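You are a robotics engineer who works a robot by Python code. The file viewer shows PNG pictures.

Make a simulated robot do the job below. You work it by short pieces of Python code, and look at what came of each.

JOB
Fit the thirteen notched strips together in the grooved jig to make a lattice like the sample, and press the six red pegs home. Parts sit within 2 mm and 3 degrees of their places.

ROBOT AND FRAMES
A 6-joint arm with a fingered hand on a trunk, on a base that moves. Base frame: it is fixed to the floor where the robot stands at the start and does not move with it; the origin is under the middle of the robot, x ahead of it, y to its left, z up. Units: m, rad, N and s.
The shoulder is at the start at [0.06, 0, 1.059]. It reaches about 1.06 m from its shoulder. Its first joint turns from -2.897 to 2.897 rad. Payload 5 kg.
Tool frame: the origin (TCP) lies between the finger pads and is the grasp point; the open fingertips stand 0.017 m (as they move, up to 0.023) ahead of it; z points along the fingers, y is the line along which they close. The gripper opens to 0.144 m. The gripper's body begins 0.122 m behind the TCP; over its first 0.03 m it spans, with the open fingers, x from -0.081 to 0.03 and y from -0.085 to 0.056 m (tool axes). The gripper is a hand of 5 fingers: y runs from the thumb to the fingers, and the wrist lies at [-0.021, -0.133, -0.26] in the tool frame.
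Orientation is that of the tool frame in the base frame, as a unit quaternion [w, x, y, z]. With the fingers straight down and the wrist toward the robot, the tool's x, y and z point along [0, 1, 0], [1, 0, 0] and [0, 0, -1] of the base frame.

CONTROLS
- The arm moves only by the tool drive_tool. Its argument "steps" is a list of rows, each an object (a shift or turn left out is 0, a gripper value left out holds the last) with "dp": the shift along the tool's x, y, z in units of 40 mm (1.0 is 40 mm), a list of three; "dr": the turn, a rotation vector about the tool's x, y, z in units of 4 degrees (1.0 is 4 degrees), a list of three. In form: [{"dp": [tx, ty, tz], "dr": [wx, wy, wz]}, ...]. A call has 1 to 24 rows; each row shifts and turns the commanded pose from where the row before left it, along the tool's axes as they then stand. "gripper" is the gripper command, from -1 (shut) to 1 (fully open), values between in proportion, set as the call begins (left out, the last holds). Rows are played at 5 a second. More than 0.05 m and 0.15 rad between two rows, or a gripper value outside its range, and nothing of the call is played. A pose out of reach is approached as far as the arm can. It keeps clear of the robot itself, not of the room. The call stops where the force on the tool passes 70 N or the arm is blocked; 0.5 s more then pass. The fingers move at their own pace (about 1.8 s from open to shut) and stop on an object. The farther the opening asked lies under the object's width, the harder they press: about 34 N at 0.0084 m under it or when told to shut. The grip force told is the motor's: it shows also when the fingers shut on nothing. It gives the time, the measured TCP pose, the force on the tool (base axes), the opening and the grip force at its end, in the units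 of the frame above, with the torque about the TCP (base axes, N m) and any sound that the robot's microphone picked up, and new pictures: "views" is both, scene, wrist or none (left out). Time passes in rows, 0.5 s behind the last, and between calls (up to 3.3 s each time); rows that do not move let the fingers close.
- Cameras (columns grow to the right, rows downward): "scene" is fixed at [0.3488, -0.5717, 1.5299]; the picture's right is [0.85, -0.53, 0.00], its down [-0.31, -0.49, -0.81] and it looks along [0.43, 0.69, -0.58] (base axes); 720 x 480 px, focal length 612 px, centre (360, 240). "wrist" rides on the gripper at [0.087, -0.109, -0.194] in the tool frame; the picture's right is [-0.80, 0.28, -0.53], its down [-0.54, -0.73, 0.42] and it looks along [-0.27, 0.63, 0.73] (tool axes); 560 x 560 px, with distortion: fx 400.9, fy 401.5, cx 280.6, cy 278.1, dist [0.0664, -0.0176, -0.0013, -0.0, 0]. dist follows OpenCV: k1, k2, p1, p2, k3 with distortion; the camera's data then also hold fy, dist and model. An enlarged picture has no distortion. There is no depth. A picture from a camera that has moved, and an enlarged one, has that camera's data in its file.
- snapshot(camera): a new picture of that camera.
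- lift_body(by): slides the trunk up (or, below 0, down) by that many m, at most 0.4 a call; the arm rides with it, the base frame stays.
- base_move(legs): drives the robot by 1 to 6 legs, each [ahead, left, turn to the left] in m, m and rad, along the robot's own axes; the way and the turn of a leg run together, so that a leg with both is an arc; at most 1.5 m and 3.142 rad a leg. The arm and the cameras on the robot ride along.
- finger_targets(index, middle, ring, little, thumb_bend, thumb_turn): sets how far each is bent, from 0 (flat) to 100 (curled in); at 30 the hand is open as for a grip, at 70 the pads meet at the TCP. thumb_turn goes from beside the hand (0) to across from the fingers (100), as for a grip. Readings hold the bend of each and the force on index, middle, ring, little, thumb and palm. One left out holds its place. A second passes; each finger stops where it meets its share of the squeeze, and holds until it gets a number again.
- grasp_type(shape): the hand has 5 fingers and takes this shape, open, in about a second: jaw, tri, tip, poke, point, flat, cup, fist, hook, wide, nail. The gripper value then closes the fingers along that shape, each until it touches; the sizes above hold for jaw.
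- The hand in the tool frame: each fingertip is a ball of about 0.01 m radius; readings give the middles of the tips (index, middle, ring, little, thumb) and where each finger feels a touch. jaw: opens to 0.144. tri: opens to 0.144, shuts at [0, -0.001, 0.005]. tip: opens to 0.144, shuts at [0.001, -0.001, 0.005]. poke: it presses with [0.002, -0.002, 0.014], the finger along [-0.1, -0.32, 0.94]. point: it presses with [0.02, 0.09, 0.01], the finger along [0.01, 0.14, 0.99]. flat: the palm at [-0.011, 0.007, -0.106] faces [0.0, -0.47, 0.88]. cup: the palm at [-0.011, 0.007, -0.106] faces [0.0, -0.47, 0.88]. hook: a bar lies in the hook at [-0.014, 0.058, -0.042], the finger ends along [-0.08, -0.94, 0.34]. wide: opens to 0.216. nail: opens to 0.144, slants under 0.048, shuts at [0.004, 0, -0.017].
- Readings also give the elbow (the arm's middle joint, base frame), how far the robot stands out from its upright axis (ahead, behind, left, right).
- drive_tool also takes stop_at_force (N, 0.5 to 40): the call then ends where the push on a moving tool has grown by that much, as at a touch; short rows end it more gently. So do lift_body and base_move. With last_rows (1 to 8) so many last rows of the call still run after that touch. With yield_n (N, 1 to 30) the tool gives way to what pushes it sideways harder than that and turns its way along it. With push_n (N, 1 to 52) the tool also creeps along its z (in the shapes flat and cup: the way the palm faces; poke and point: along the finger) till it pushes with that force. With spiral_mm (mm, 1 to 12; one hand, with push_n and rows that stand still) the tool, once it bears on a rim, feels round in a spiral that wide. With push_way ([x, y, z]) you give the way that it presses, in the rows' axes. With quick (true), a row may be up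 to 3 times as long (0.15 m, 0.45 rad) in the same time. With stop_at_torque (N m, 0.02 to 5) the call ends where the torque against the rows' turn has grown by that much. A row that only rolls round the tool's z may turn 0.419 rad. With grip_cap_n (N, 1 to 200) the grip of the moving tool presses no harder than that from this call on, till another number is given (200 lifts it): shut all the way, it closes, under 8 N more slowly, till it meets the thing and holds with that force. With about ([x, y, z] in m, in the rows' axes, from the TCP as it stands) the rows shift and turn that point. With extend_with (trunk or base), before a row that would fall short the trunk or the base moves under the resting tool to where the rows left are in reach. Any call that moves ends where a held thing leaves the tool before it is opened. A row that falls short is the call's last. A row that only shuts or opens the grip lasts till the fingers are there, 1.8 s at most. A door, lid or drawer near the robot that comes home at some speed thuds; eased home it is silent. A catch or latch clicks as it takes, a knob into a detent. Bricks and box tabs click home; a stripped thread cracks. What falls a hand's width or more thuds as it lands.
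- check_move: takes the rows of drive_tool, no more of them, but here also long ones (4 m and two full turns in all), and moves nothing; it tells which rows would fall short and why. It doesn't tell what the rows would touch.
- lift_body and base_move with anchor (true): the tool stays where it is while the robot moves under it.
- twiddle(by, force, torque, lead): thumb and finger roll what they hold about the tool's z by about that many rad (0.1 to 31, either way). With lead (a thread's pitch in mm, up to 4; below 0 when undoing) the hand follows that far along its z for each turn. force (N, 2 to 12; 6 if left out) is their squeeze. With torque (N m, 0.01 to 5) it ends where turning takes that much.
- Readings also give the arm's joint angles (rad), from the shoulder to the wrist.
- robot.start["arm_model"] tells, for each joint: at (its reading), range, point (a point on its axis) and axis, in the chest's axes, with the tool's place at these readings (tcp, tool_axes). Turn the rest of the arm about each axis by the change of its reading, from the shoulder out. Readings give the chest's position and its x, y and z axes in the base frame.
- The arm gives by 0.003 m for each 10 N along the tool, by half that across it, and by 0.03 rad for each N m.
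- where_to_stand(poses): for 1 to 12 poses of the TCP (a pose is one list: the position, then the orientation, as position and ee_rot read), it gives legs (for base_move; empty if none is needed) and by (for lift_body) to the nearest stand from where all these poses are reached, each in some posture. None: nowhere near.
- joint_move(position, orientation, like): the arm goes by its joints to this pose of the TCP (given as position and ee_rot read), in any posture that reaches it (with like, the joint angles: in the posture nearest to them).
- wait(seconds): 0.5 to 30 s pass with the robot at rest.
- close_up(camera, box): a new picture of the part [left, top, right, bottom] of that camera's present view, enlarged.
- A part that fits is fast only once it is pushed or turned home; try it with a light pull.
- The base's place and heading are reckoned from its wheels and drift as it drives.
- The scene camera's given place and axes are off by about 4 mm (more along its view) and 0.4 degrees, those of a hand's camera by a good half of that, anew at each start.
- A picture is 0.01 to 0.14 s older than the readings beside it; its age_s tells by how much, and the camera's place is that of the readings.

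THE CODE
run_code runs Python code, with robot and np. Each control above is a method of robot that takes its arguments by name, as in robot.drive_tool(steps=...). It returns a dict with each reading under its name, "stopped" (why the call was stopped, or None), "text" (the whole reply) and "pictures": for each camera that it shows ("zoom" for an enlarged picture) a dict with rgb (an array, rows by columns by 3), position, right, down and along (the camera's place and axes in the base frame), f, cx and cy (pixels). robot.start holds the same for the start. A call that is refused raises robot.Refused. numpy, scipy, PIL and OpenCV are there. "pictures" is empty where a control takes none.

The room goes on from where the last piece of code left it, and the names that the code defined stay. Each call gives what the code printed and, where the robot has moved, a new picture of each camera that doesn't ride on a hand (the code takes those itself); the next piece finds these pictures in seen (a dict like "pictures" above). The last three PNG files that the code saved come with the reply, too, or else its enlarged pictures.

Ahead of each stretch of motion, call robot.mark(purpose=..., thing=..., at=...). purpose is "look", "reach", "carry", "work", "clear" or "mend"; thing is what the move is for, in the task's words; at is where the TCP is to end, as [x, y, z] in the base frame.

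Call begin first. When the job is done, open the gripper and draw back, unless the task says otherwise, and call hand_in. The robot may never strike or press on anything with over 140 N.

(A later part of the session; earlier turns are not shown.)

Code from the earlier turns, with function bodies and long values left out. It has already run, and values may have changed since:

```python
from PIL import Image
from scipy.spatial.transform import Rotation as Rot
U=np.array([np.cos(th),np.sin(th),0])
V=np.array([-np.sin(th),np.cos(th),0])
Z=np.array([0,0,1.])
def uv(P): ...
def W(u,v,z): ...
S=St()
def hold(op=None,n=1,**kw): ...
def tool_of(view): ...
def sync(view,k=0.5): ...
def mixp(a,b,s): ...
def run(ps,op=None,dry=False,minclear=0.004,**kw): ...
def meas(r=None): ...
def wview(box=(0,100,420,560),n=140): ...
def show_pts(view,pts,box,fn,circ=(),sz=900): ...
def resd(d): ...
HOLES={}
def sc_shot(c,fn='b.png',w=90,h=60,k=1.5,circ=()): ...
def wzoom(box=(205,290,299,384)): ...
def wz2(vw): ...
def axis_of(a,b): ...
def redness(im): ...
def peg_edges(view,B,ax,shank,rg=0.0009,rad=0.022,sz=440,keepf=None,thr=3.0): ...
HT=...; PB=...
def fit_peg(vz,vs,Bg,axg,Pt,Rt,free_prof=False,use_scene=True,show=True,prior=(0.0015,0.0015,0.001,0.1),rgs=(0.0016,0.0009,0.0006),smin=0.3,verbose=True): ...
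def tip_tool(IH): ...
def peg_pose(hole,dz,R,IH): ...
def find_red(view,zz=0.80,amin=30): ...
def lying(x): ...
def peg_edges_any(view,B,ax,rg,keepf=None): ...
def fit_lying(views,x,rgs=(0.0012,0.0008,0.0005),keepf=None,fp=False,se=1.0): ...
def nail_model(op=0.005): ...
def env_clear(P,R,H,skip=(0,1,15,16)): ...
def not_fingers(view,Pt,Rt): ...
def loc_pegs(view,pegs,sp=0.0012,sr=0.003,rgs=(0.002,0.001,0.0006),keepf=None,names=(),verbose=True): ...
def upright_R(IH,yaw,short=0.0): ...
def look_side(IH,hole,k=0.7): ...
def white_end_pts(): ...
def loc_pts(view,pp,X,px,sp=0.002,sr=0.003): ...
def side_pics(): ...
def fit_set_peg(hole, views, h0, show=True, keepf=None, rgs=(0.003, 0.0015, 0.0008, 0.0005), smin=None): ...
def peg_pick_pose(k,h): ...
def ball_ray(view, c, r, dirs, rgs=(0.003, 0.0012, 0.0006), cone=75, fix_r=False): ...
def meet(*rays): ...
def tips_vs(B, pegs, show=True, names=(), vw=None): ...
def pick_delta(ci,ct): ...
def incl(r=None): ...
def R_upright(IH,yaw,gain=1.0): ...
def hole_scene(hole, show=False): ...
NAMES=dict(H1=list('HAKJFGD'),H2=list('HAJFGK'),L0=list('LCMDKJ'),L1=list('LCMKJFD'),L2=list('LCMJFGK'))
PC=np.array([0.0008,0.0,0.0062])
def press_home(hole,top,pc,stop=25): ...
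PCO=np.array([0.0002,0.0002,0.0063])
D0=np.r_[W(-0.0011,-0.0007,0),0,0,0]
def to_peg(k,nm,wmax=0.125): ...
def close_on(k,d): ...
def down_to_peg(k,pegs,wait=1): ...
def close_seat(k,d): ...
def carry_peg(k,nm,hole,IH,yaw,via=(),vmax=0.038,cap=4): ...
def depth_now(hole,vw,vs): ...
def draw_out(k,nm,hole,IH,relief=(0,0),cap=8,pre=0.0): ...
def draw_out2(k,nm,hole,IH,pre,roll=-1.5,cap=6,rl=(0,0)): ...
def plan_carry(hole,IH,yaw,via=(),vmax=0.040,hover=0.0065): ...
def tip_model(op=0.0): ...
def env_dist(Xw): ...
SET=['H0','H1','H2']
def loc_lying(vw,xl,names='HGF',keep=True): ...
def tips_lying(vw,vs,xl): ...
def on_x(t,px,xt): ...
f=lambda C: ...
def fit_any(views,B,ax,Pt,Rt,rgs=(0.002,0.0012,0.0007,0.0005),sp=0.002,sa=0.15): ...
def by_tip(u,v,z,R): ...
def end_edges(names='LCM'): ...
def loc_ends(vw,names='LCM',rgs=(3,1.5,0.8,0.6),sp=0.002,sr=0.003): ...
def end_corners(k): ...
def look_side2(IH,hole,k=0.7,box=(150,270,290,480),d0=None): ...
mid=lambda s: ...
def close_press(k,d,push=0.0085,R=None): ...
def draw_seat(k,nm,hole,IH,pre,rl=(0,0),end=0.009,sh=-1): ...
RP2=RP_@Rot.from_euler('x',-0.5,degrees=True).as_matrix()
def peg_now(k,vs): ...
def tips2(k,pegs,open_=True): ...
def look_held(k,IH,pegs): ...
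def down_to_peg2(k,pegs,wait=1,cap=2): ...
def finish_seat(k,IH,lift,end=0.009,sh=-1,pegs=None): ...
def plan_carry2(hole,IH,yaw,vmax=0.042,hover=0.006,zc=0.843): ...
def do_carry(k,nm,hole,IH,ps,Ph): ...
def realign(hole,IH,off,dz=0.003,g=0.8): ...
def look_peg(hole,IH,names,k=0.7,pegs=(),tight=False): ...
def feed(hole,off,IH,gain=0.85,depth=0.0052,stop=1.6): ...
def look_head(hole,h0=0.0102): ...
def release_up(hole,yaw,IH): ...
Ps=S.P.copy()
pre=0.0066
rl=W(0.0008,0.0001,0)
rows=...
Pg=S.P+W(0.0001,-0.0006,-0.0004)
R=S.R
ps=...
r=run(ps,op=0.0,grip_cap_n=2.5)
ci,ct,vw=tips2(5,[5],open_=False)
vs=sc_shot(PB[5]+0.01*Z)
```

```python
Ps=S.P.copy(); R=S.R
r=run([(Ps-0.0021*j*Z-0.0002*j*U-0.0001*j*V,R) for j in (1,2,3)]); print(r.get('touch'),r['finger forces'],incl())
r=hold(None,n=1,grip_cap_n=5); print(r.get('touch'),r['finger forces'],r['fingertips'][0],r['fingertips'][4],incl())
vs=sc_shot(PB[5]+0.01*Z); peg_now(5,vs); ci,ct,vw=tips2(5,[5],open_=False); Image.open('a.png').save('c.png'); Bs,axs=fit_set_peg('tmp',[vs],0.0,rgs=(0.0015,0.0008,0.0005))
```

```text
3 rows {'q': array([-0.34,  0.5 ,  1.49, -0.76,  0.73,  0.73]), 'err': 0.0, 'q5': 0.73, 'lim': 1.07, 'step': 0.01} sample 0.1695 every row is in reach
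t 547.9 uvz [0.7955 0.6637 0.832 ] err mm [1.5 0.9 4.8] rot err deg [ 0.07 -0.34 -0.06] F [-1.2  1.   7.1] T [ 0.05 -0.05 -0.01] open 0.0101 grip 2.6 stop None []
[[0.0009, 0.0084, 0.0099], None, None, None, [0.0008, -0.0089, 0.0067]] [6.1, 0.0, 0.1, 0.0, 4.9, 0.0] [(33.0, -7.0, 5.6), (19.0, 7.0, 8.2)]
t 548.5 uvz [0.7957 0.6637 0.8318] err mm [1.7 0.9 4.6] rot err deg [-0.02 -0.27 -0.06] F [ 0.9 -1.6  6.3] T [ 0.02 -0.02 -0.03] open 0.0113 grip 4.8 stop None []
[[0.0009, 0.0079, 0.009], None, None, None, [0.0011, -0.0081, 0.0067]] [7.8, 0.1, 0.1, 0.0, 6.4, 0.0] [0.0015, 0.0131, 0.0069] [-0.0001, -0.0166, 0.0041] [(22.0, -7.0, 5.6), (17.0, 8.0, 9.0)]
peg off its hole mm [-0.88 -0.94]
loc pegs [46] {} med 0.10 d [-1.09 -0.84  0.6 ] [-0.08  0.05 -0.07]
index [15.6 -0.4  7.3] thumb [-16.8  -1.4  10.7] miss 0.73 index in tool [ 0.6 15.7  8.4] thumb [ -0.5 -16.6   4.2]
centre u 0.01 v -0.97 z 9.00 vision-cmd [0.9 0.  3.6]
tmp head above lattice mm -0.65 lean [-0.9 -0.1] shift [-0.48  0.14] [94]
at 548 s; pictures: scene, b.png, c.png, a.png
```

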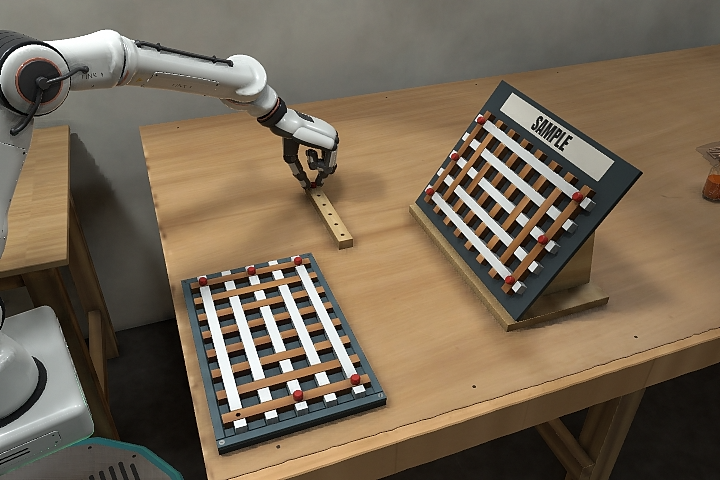

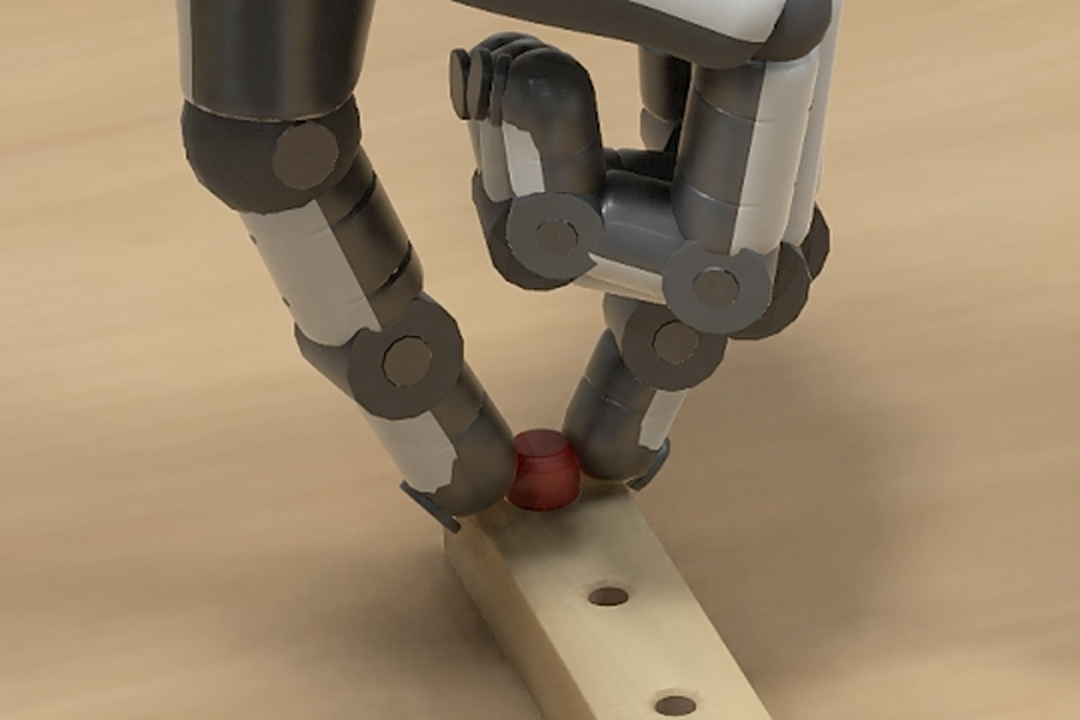

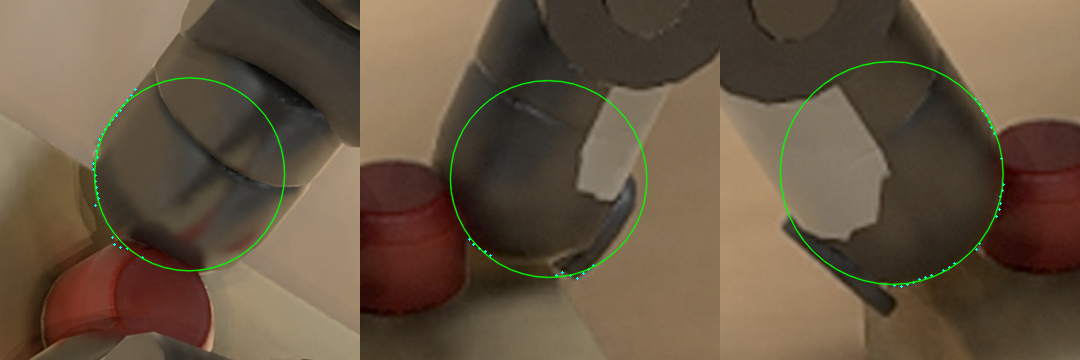

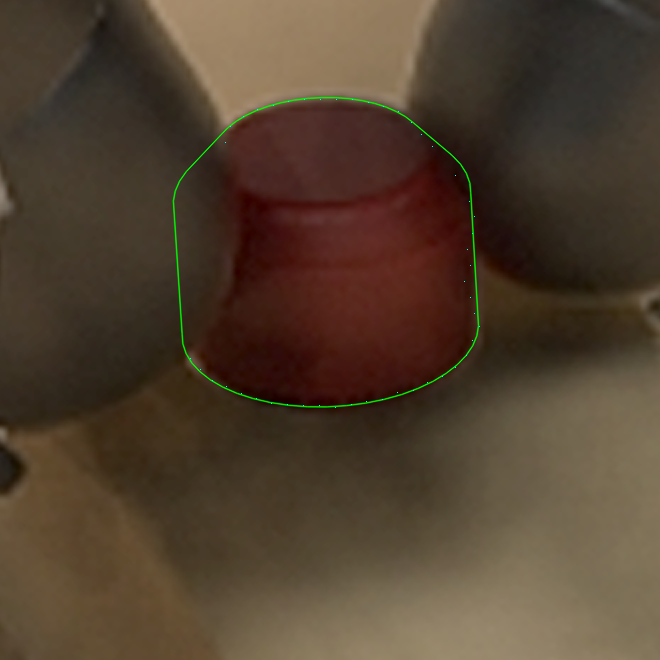

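```python
Rn=S.R@Rot.from_euler('x',-1.4,degrees=True).as_matrix(); P1=S.P+(S.R-Rn)@PCO-0.0008*Z; pre=0.0052; rl=W(0.0005,0.0006,0)
ps=[(P1,Rn)]*2+[(P1+dz*Z+rl*min(1,dz/pre),Rn) for dz in (0.55*pre,pre,pre+0.0025)]
robot.mark(purpose='carry',thing='the sixth red peg',at=[float(c) for c in W(*HOLES['L0'])+0.020*Z])
r=run(ps); print(r.get('touch'),r['finger forces'],r['fingertips'][0],r['fingertips'][4],incl())
vs=sc_shot(PB[5]+0.012*Z); Bs,axs=fit_set_peg('tmp',[vs],0.002,rgs=(0.0025,0.0015,0.0008,0.0005))
```

```text
5 rows {'q': array([-0.34,  0.49,  1.51, -0.79,  0.72,  0.77]), 'err': 0.0, 'q5': 0.71, 'lim': 1.05, 'step': 0.05} sample 0.1704 every row is in reach
t 549.8 uvz [0.7959 0.6637 0.8351] err mm [1.5 0.4 1. ] rot err deg [0.09 0.01 0.03] F [-0.3 -1.1 -0.5] T [-0.01  0.01  0.01] open 0.0088 grip 5.0 stop None []
[[0.0015, 0.0056, 0.0084], None, None, None, [0.0013, -0.0082, 0.0083]] [4.4, 0.1, 0.0, 0.0, 4.4, 0.0] [0.0015, 0.0131, 0.0069] [0.001, -0.0161, 0.0036] [(11.0, 0.0, 7.6), (31.0, 2.0, 9.2)]
tmp head above lattice mm 1.36 lean [-5.1  0.6] shift [-0.42  0.11] [92]
at 550 s; pictures: scene, b.png, a.png
```

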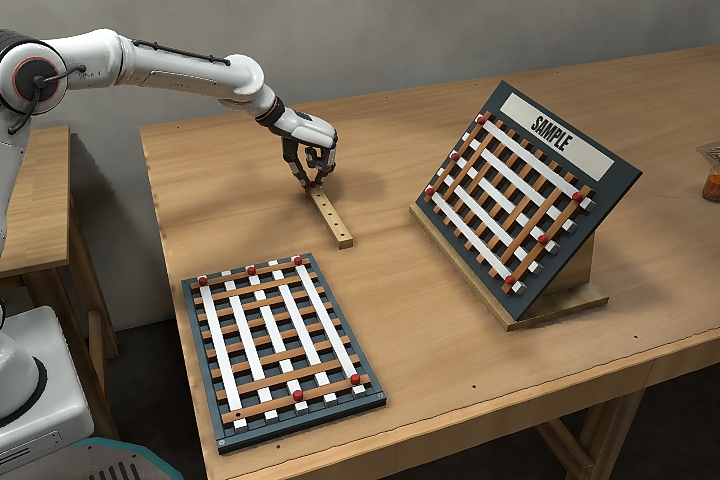

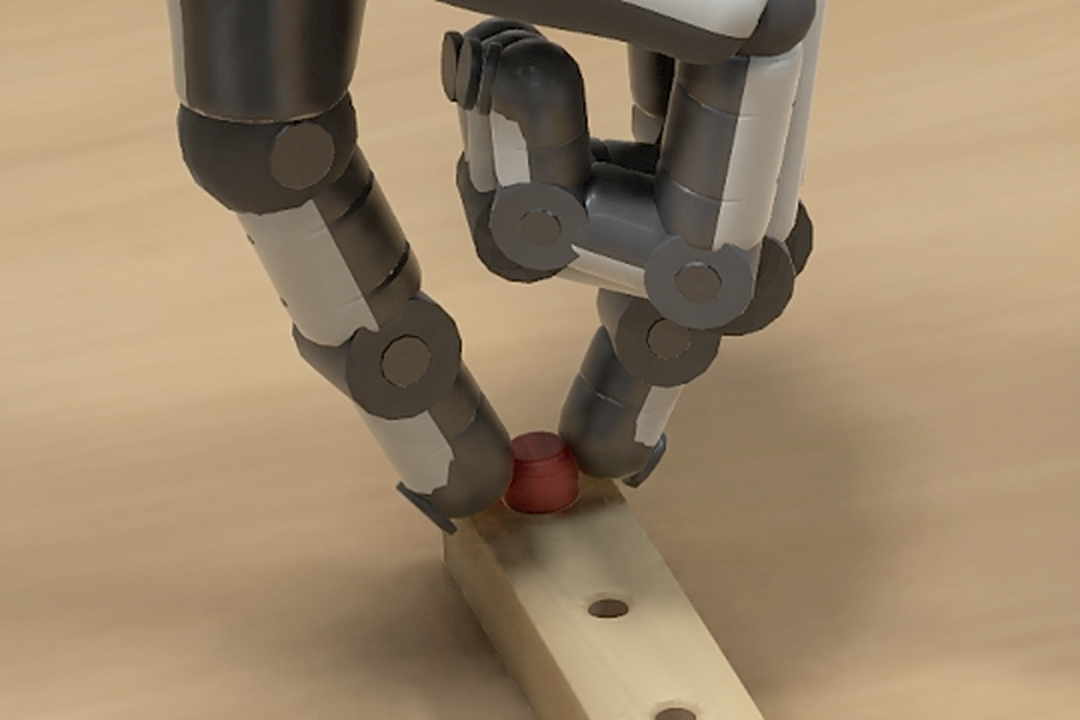

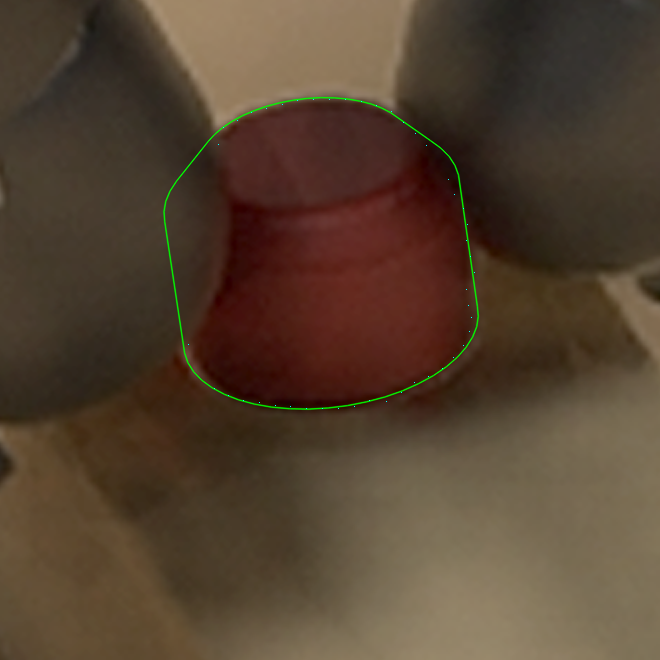

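```python
Ps=S.P.copy(); R=S.R; sh=W(0.0011,0.0,0)
robot.mark(purpose='mend',thing='the sixth red peg, gripped anew',at=[float(c) for c in PB[5]+0.016*Z])
ps=[(Ps+sh-0.0008*Z,R),(Ps+sh-0.0018*Z,R)]+[(Ps+sh-(0.0018+0.0075*j/3)*Z,R) for j in (1,2,3)]
r=run(ps,grip_cap_n=2); print(r.get('touch'),r['finger forces'],r['fingertips'][0],r['fingertips'][4],incl())
vs=sc_shot(PB[5]+0.01*Z); peg_now(5,vs); Bs,axs=fit_set_peg('tmp',[vs],0.0,rgs=(0.0015,0.0008,0.0005))
```

```text
5 rows {'q': array([-0.34,  0.5 ,  1.51, -0.8 ,  0.7 ,  0.79]), 'err': 0.0, 'q5': 0.7, 'lim': 1.05, 'step': 0.01} sample 0.1689 every row is in reach
t 551.1 uvz [0.7965 0.6632 0.833 ] err mm [ 1.  -0.1  8.2] rot err deg [0.16 0.09 0.1 ] F [-2.1 -0.8 10.6] T [-0.02  0.17 -0.01] open 0.0114 grip 2.2 stop None []
[[0.0002, 0.0077, 0.0076], None, None, None, [0.0019, -0.0134, 0.0111]] [2.8, 0.1, 0.0, 0.1, 11.4, 0.1] [0.0017, 0.0148, 0.0065] [0.001, -0.0161, 0.0036] [(9.0, -12.0, 7.3), (70.0, 18.0, 8.0)]
peg off its hole mm [ 0.5  -0.28]
tmp head above lattice mm -0.08 lean [0.6 0. ] shift [ 0.48 -0.14] [100]
at 551 s; pictures: scene, b.png, a.png
```

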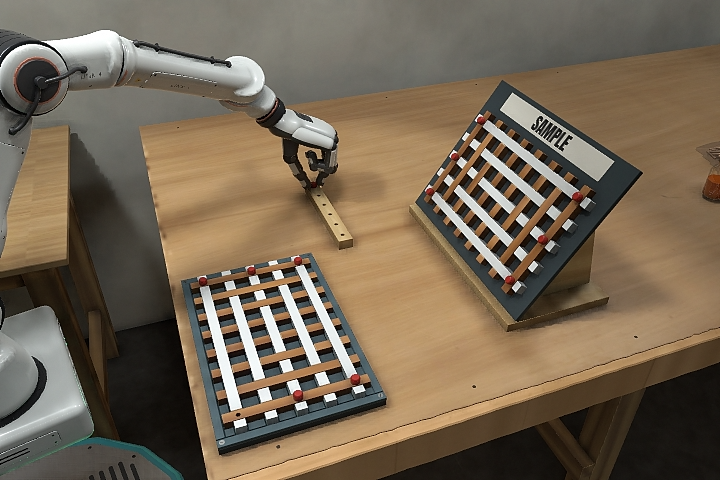

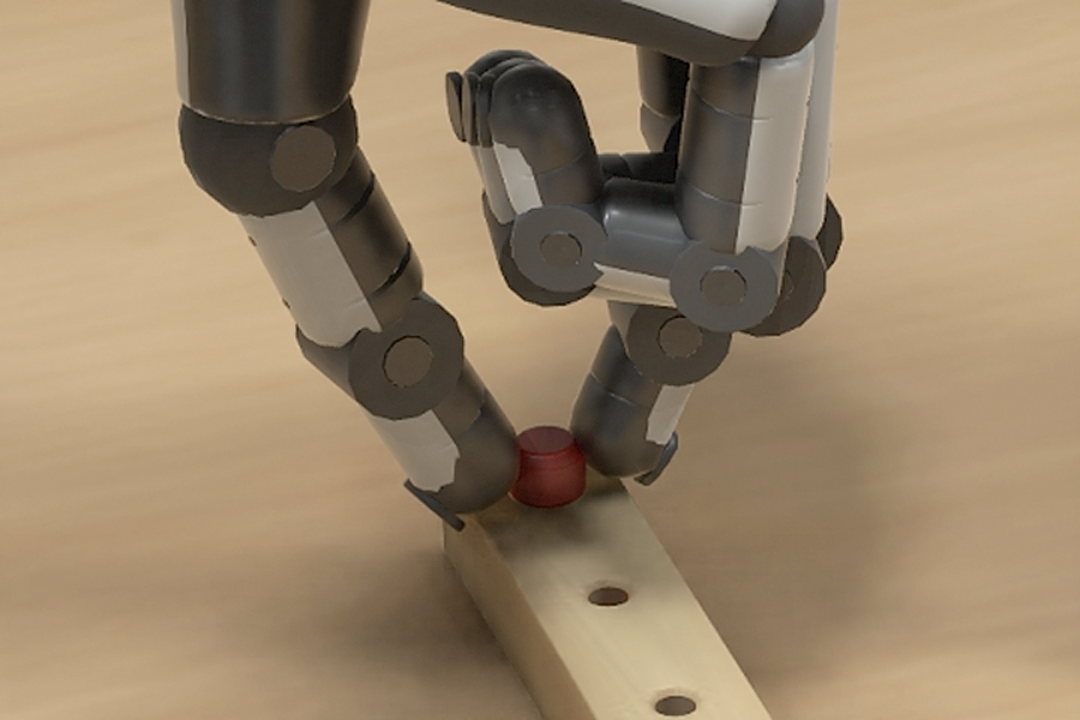

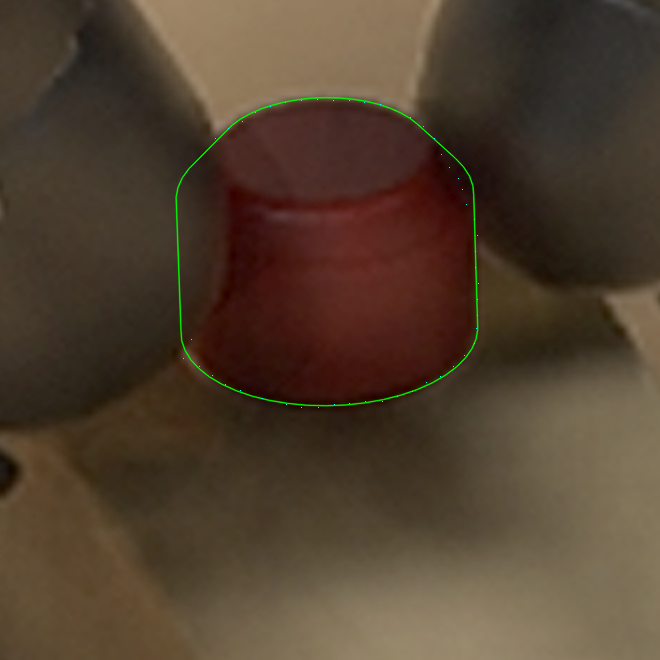

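```python
print(S.r['text'])
print(uv(S.P-PB[5])*1000, uv(meas(S.r)[0]-PB[5])*1000, PCO, Rot.from_matrix(RP2.T@S.R).as_rotvec(degrees=True))
```

```text
clock: 551.1
position: [0.911, 0.4964, 0.833]
ee_rot: [0.016, 0.772, 0.635, 0.015]
contact_force: [-2.2, -0.4, 10.6]
torque: [0.01, 0.17, -0.01]
opening: 0.0114
grasp_force: 2.2
shape: tip
bend: [67.0, 96.0, 98.0, 99.0, 66.0, 100.0]
finger forces: [2.8, 0.1, 0.0, 0.1, 11.4, 0.1]
fingertips: [[0.0017, 0.0148, 0.0065], [-0.0126, -0.0044, -0.0744], [-0.0349, -0.0097, -0.0851], [-0.0503, -0.0116, -0.0928], [0.001, -0.0161, 0.0036]]
touch: [[0.0002, 0.0077, 0.0076], -, -, -, [0.0019, -0.0134, 0.0111]]
joint angles: [-0.342, 0.497, 0.0, 1.503, -0.794, 0.714, 0.773]
elbow: [0.3993, 0.3677, 1.2222]
joints allow a turn about the tool's z of: [1.396, -0.349]
trunk travel left (down, up): [-0.338, 0.252]
robot x, y, heading: [0.1493, 0.3004, 0.011]
stands out: [0.819, 0.319, 0.323, 0.319]
chest position: [0.1488, 0.2986, 0.9296]
chest axes: [[1.0, 0.0097, -0.0006], [-0.0097, 1.0, -0.0008], [0.0006, 0.0008, 1.0]]
[ 0.2265 -0.3639  9.3161] [ 1.249  -0.4845 17.534 ] [0.0002 0.0002 0.0063] [-1.5021  0.0025 -0.0265]
at 551 s; pictures: none, as the robot has not moved
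```

```python
HOLES['tmp']=uv(PB[5])
vs=sc_shot(PB[5]+0.01*Z)
B,ax=fit_set_peg('tmp',[vs],0.0,rgs=(0.002,0.001,0.0005))
print(PCO,PC)
```

```text
tmp head above lattice mm -0.11 lean [0.7 0.3] shift [ 0.46 -0.14] [96]
[0.0002 0.0002 0.0063] [0.0008 0.     0.0062]
at 551 s; pictures: b.png, a.png
```

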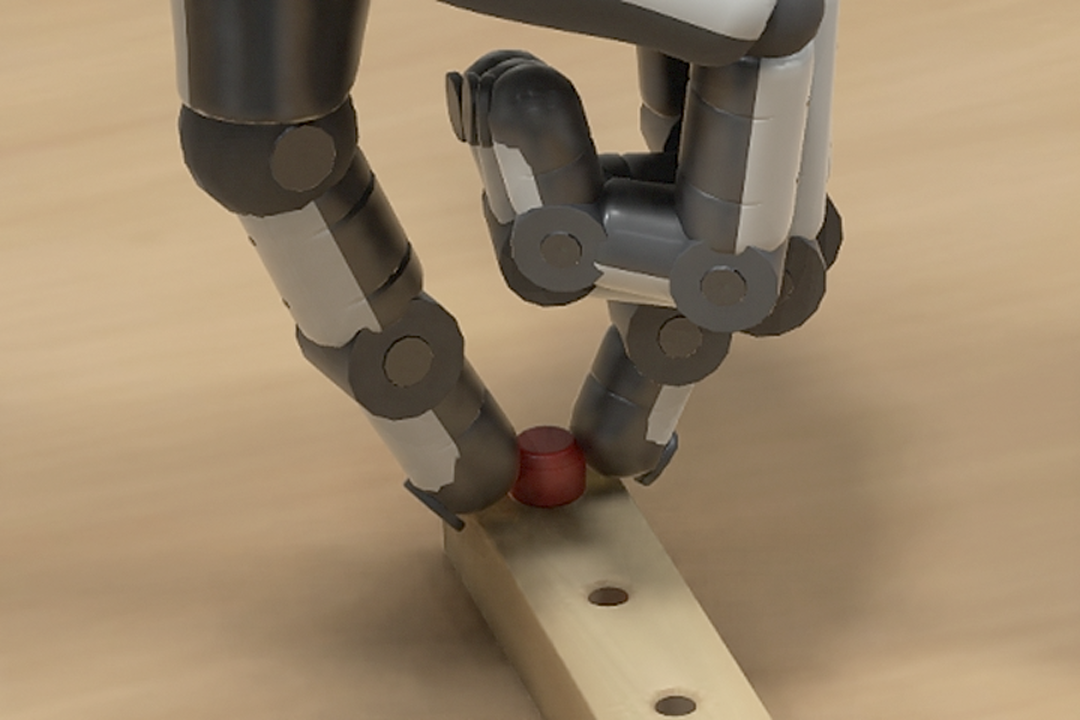

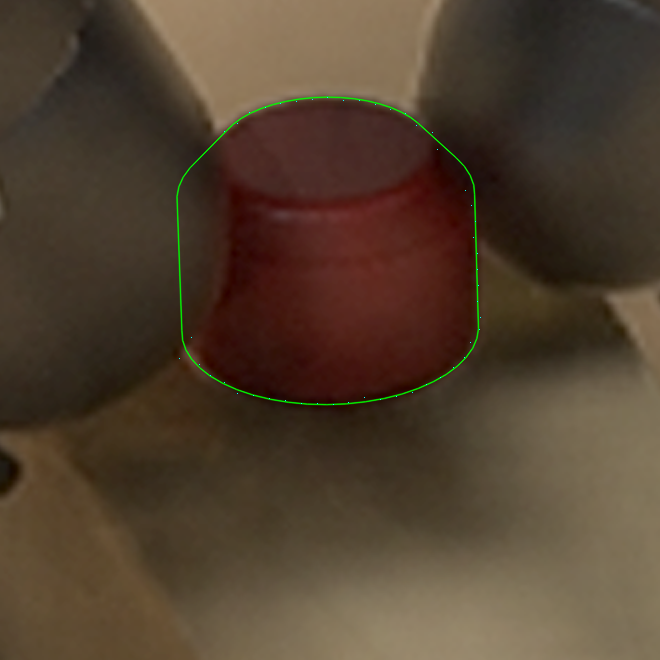

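```python
robot.mark(purpose='mend',thing='the sixth red peg, gripped anew',at=[float(c) for c in S.P])
Pc=S.P+S.R@PCO; Rn=S.R@Rot.from_euler('x',0.8,degrees=True).as_matrix(); Pn=Pc-Rn@PCO-0.0002*U
r=run([mixp((S.P,S.R),(Pn,Rn),0.5),(Pn,Rn),(Pn,Rn)],op=0.0,grip_cap_n=2); print(r.get('touch'),r['finger forces'],r['fingertips'][0],r['fingertips'][4],incl())
vs=sc_shot(PB[5]+0.01*Z)
B,ax=fit_set_peg('tmp',[vs],0.0,rgs=(0.002,0.001,0.0005))
```

```text
3 rows {'q': array([-0.34,  0.51,  1.5 , -0.78,  0.72,  0.76]), 'err': 0.0, 'q5': 0.71, 'lim': 1.06, 'step': 0.02} sample 0.1684 every row is in reach
t 551.8 uvz [0.7961 0.6631 0.8331] err mm [ 0.8 -0.3  8.3] rot err deg [-0.05 -0.24  0.19] F [-1.9  0.3 11.8] T [ 0.04  0.14 -0.04] open 0.0101 grip 1.3 stop None []
[[0.001, 0.0069, 0.0085], None, None, None, [0.0012, -0.0136, 0.0108]] [3.4, 0.1, 0.1, 0.0, 12.4, 0.0] [0.0017, 0.0148, 0.0065] [0.0012, -0.0162, 0.0044] [(14.0, -5.0, 8.2), (68.0, 0.0, 6.9)]
tmp head above lattice mm -0.14 lean [1.2 0.1] shift [ 0.36 -0.11] [99]
at 552 s; pictures: scene, b.png, a.png
```

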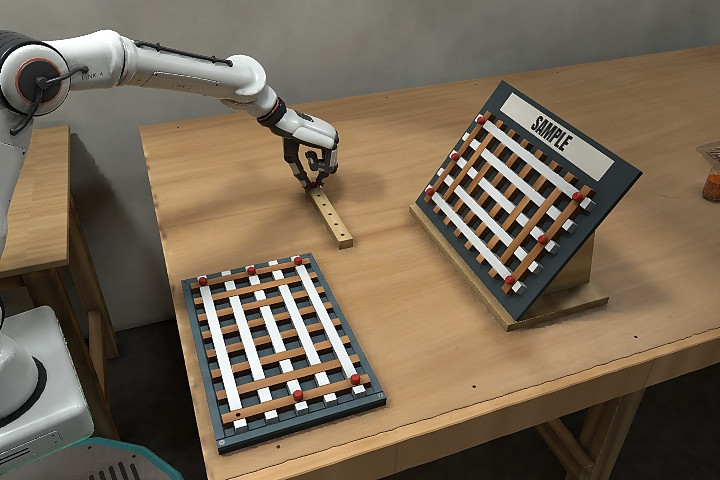

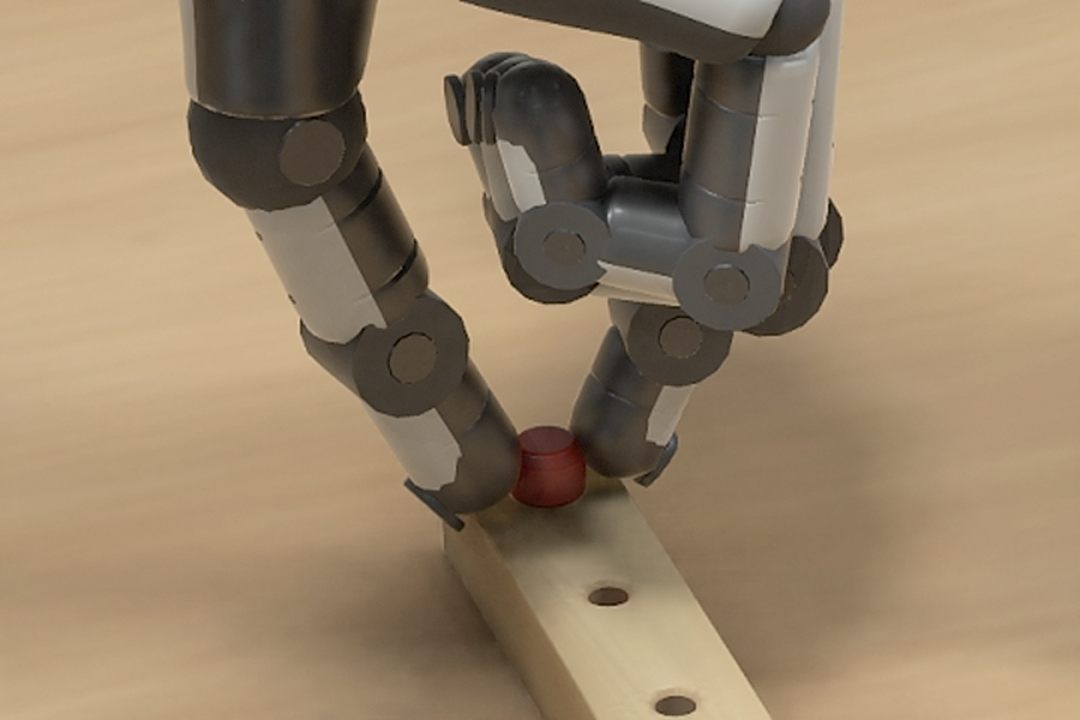

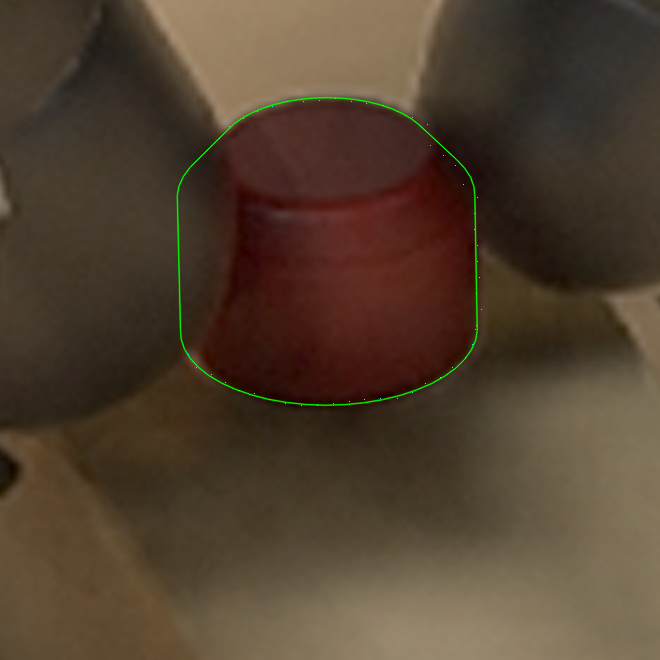

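```python
Ps=S.P.copy(); Pm=meas(S.r)[0]; print((Pm-Ps)[2])
dzs=[0,0,0.0015,0.0035,0.0055,0.0072,0.0086,0.0100,0.0115,0.0115]
ps=[(Ps+d*Z,S.R) for d in dzs]
r=run(ps,op=0.0,grip_cap_n=5); print(r.get('touch'),r['finger forces'],r['fingertips'][0],r['fingertips'][4],incl())
vs=sc_shot(PB[5]+0.01*Z)
B,ax=fit_set_peg('tmp',[vs],0.002)
```

```text
0.008311715504861983
10 rows {'q': array([-0.34,  0.5 ,  1.49, -0.77,  0.74,  0.73]), 'err': 0.0, 'q5': 0.72, 'lim': 1.06, 'step': 0.02} sample 0.1684 every row is in reach
t 553.9 uvz [0.797  0.6638 0.8378] err mm [1.6 0.5 1.5] rot err deg [-0.21 -0.25  0.1 ] F [0.3 0.1 0.6] T [ 0.01  0.01 -0.01] open 0.0106 grip 5.1 stop None []
[[0.001, 0.0065, 0.0075], None, None, None, [0.0015, -0.0081, 0.0075]] [4.7, 0.0, 0.0, 0.0, 4.6, 0.0] [0.0006, 0.0134, 0.006] [0.0009, -0.0167, 0.0045] [(12.0, 3.0, 7.1), (19.0, 4.0, 9.1)]
tmp head above lattice mm 3.65 lean [-0.4  2.4] shift [-0.1   0.04] [90]
at 554 s; pictures: scene, b.png, a.png
```

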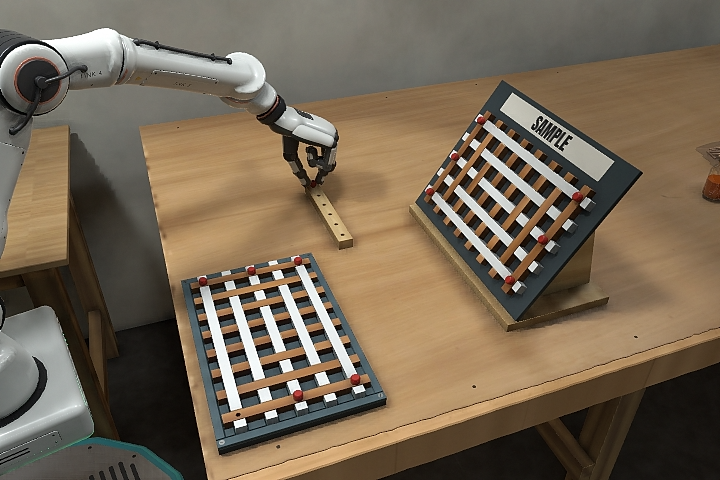

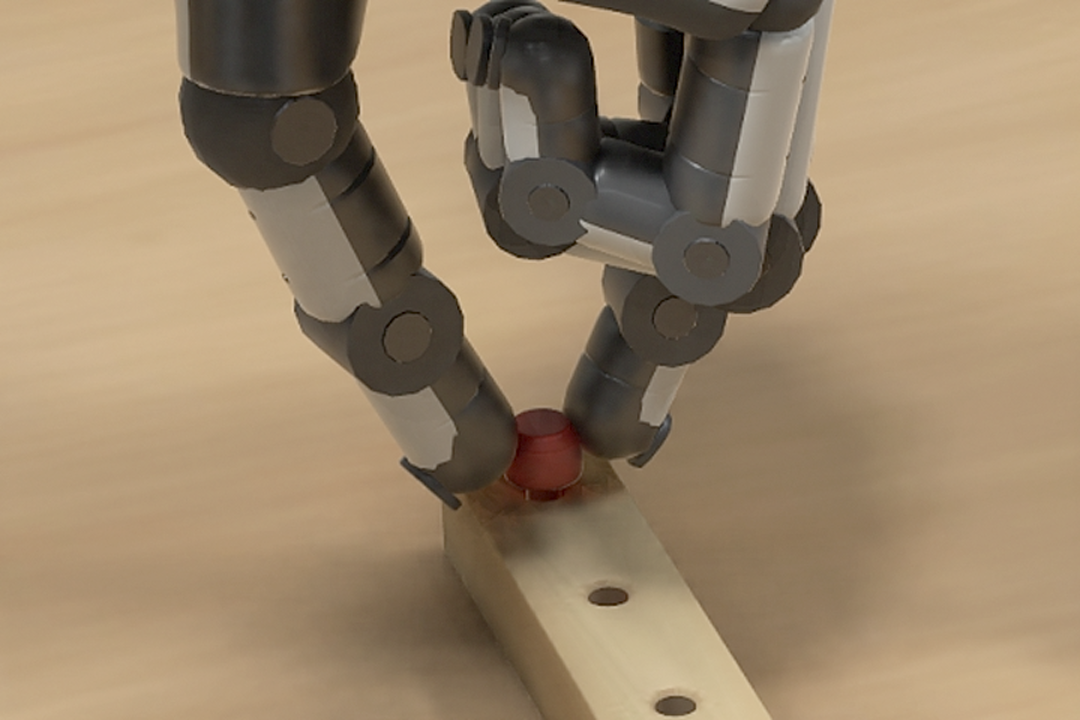

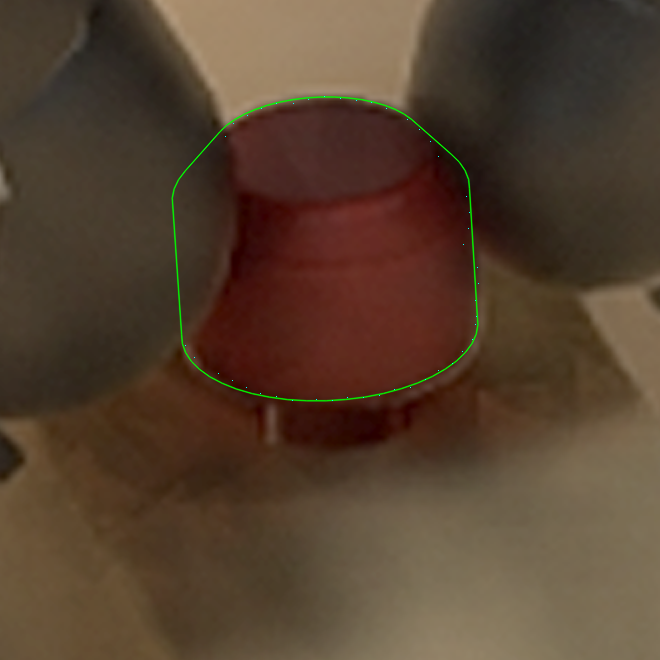

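```python
Ps=S.P.copy()
ps=[(Ps+d*Z,S.R) for d in (0.0015,0.0037,0.0058,0.0072)]
r=run(ps); print(r.get('touch'),r['finger forces'],r['fingertips'][0],r['fingertips'][4],incl())
vs=sc_shot(PB[5]+0.01*Z)
B,ax=fit_set_peg('tmp',[vs],0.0105)
```

```text
4 rows {'q': array([-0.34,  0.49,  1.48, -0.76,  0.75,  0.72]), 'err': 0.0, 'q5': 0.74, 'lim': 1.07, 'step': 0.01} sample 0.1729 every row is in reach
t 555.1 uvz [0.7963 0.6634 0.8446] err mm [1.  0.1 1.1] rot err deg [-0.23 -0.09  0.26] F [-0.8  0.5 -0.2] T [ 0.01 -0.02  0.  ] open 0.0106 grip 4.7 stop None []
[[0.0015, 0.0057, 0.0079], None, None, None, [0.0015, -0.0081, 0.0071]] [4.7, 0.0, 0.0, 0.0, 4.6, 0.0] [0.0006, 0.0134, 0.006] [0.0009, -0.0167, 0.0045] [(14.0, 7.0, 8.0), (17.0, 4.0, 9.0)]
tmp head above lattice mm 11.16 lean [-0.   1.3] shift [-0.13  0.04] [77]
at 555 s; pictures: scene, b.png, a.png
```

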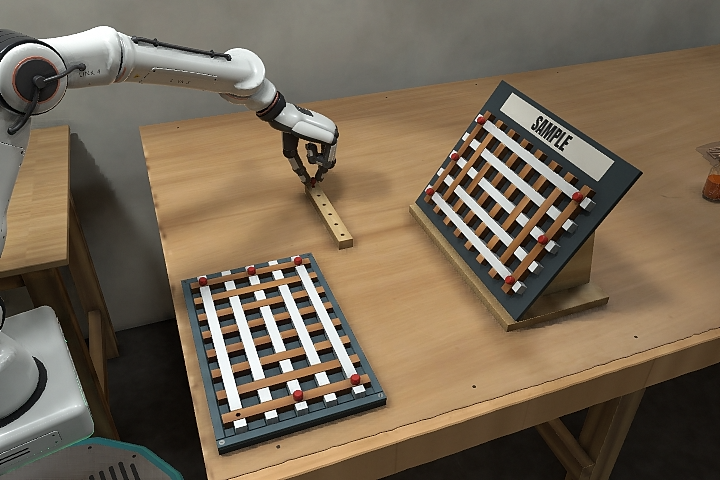

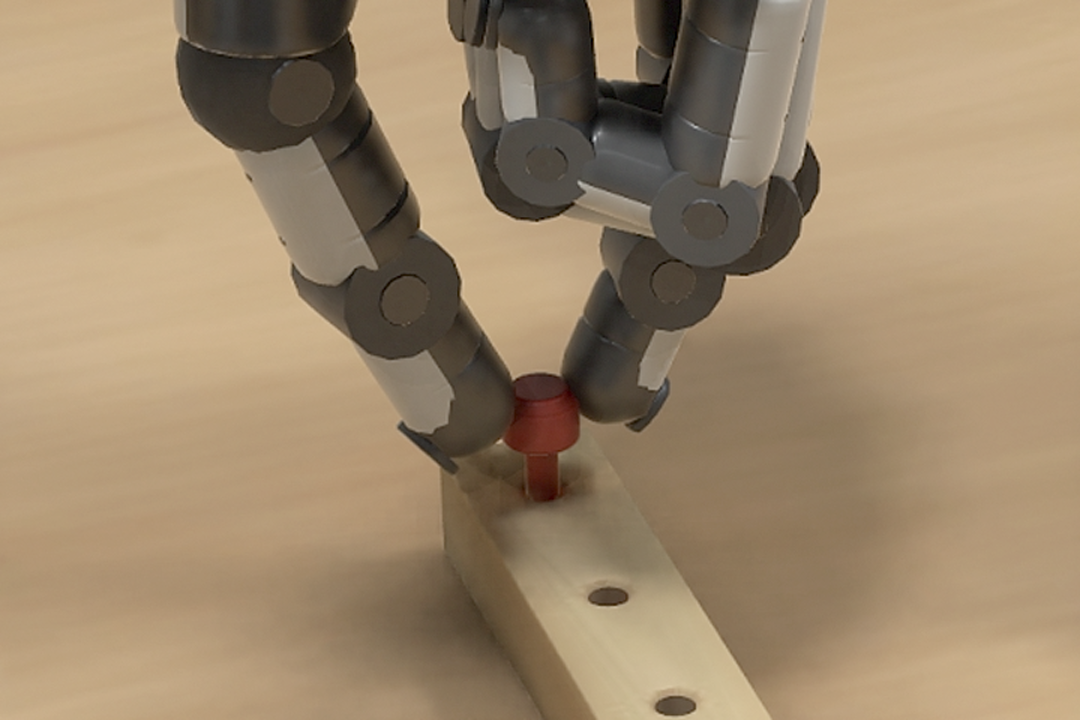

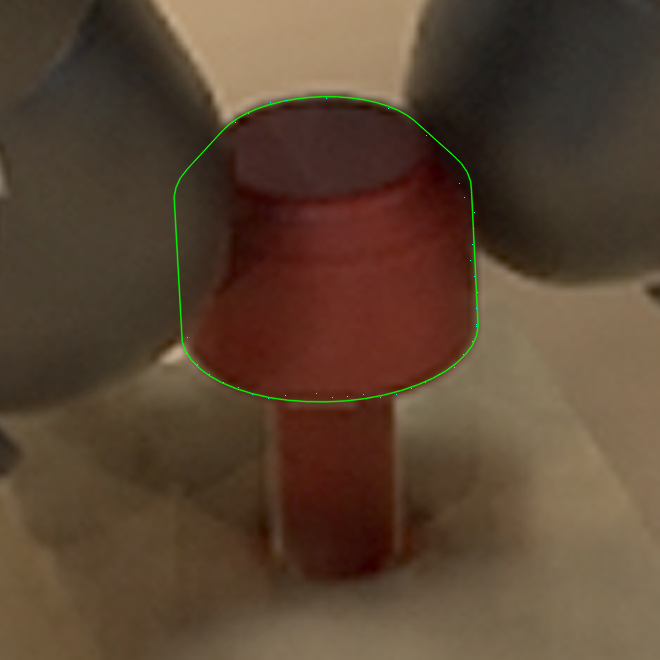

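```python
IH=((B-S.P)@S.R,ax@S.R); print(IH)
Ps=S.P.copy()
rows=[(0.0026,0),(0.0048,0.0003),(0.0051,0.0045),(0.0038,0.0082),(0.0006,0.0088),(-0.0024,0.0088),(-0.0045,0.0088)]
ps=[(Ps+dz*Z-s*V,S.R) for dz,s in rows]
r=run(ps); print(r.get('touch'),r['finger forces'],r['fingertips'][0],r['fingertips'][4],incl())
IH,vw=look_held(5,(IH[0]-np.array([0,0,0.004]),np.array([0,0.01,-1.])),[]); print(IH)
```

```text
(array([ 0.0007, -0.0008,  0.0168]), array([ 0.0235,  0.0306, -0.9993]))
7 rows {'q': array([-0.33,  0.48,  1.51, -0.76,  0.73,  0.72]), 'err': 0.0, 'q5': 0.73, 'lim': 1.06, 'step': 0.01} sample 0.1689 every row is in reach
t 556.9 uvz [0.797  0.654  0.8408] err mm [ 1.7 -0.6  1.8] rot err deg [-0.23 -0.09  0.26] F [-0.2 -0.   2.4] T [-0.03  0.05 -0.01] open 0.0107 grip 4.7 stop None []
[[0.001, 0.0062, 0.0047], None, None, None, [0.0016, -0.008, 0.0041]] [4.9, 0.0, 0.0, 0.0, 4.9, 0.1] [0.0006, 0.0134, 0.006] [0.0009, -0.0167, 0.0045] [(-10.0, 3.0, 7.3), (-3.0, 5.0, 8.7)]
vision-cmd [1.  0.2 1.6]
peg base in tool [ 0.14 -1.33 11.04] tip in tool [ 0.59 -2.   25.02] lean uv deg [ 0.8 -1.7] n 37 130 med 0.14
tip from its holder hole mm [-0.  -8.4  0. ]
(array([ 0.0001, -0.0013,  0.011 ]), array([-0.0326,  0.0475, -0.9983]))
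at 557 s; pictures: scene, b.png, a.png
```

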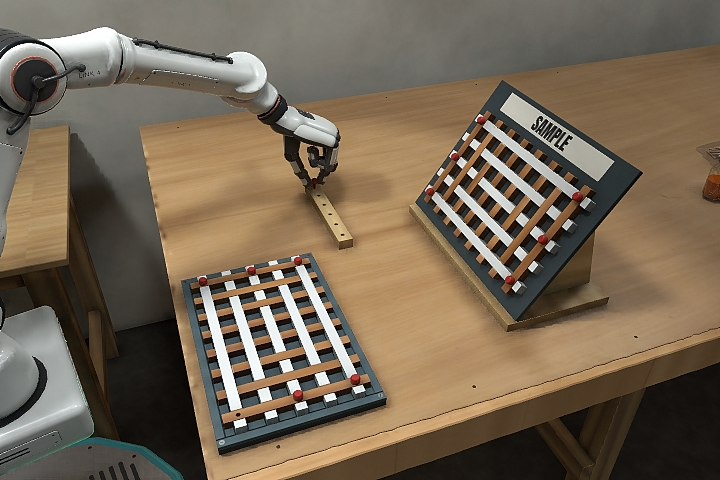

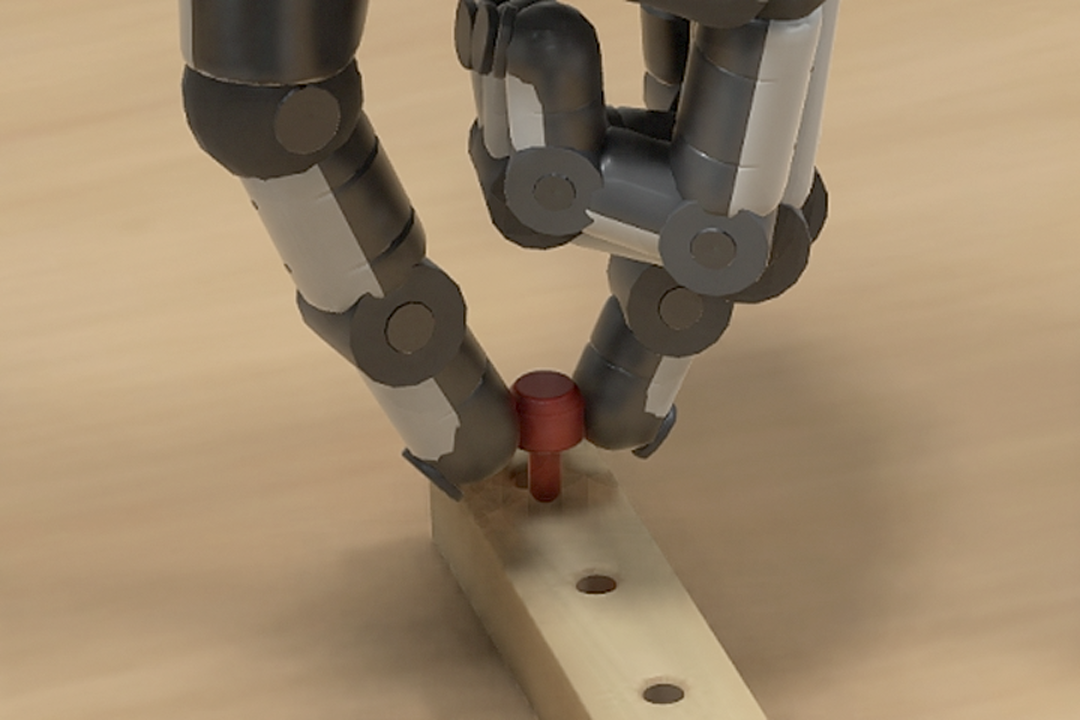

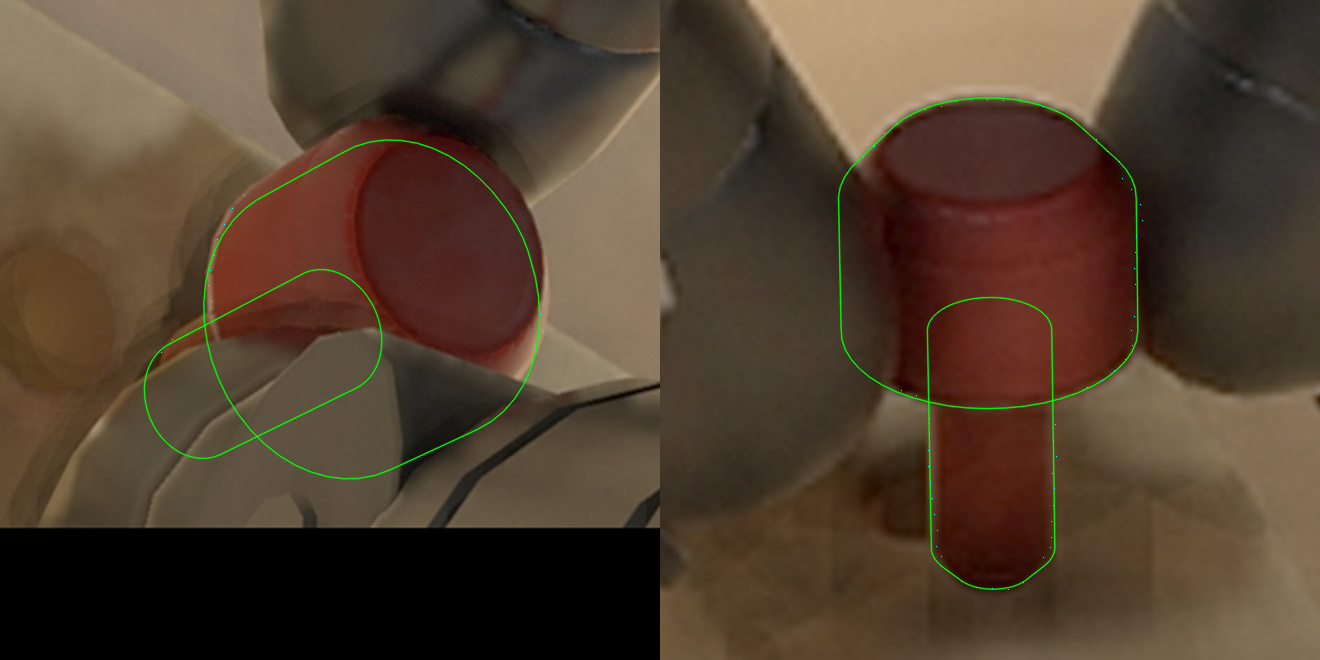

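```python
IH=(np.array([0.0002,-0.0008,0.0112]),IH[1])
for yaw in (15,20,25,30):
    ps,Ph=plan_carry2('L0',IH,yaw); run(ps,dry=True)
    print(yaw,min(float(np.min(env_clear(P,R,tip_model(0.005))[0])) if isinstance(env_clear(P,R,tip_model(0.005)),tuple) else float(np.min(env_clear(P,R,tip_model(0.005)))) for P,R in ps[2:]), env_clear(*ps[-1],tip_model(0.005)))
print(NAMES['L0'], SET)
```

```text
tip path [(795, 655, 821), (789, 645, 831), (778, 623, 840), (762, 592, 843), (743, 556, 843), (725, 519, 843), (706, 483, 843), (688, 447, 843), (669, 411, 843), (651, 375, 843), (632, 339, 843), (614, 303, 843), (595, 267, 843), (577, 231, 843), (558, 195, 843), (540, 159, 843), (523, 127, 843), (512, 104, 839), (505, 91, 834), (504, 90, 827)]
20 rows {'q': array([ 1.13, -0.12,  2.23,  0.56,  1.06, -1.98]), 'err': 0.0, 'q5': 0.45, 'lim': 0.25, 'step': 0.28} sample 0.1716 every row is in reach
15 0.0244 (0.0244, 2)
tip path [(795, 655, 821), (789, 645, 831), (778, 623, 840), (762, 592, 843), (743, 556, 843), (725, 519, 843), (706, 483, 843), (688, 447, 843), (669, 411, 843), (651, 375, 843), (632, 339, 843), (614, 303, 843), (595, 267, 843), (577, 231, 843), (558, 195, 843), (540, 159, 843), (523, 127, 843), (512, 104, 839), (505, 91, 834), (504, 90, 827)]
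20 rows {'q': array([ 1.14, -0.08,  2.2 ,  0.53,  1.13, -2.08]), 'err': 0.0, 'q5': 0.45, 'lim': 0.26, 'step': 0.28} sample 0.1716 every row is in reach
20 0.0244 (0.0244, 2)
tip path [(795, 655, 821), (789, 645, 831), (778, 623, 840), (762, 592, 843), (743, 556, 843), (725, 519, 843), (706, 483, 843), (688, 447, 843), (669, 411, 843), (651, 375, 843), (632, 339, 843), (614, 303, 843), (595, 267, 843), (577, 231, 843), (558, 195, 843), (540, 159, 843), (523, 127, 843), (512, 104, 839), (505, 91, 834), (504, 90, 827)]
20 rows {'q': array([ 1.14, -0.05,  2.16,  0.49,  1.2 , -2.16]), 'err': 0.0, 'q5': 0.45, 'lim': 0.28, 'step': 0.29} sample 0.1716 every row is in reach
25 0.0244 (0.0244, 2)
tip path [(795, 655, 821), (789, 645, 831), (778, 623, 840), (762, 591, 843), (743, 555, 843), (725, 519, 843), (706, 483, 843), (688, 447, 843), (669, 411, 843), (651, 376, 843), (633, 340, 843), (614, 304, 843), (595, 268, 843), (577, 231, 843), (558, 195, 843), (540, 159, 843), (523, 127, 843), (512, 104, 839), (505, 91, 834), (504, 90, 827)]
20 rows {'q': array([ 1.15, -0.01,  2.12,  0.45,  1.27, -2.24]), 'err': 0.0, 'q5': 0.45, 'lim': 0.3, 'step': 0.29} sample 0.1716 every row is in reach
30 0.0244 (0.0244, 2)
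['L', 'C', 'M', 'D', 'K', 'J'] ['H0', 'H1', 'H2', 'L2', 'L1']
at 557 s; pictures: scene
```

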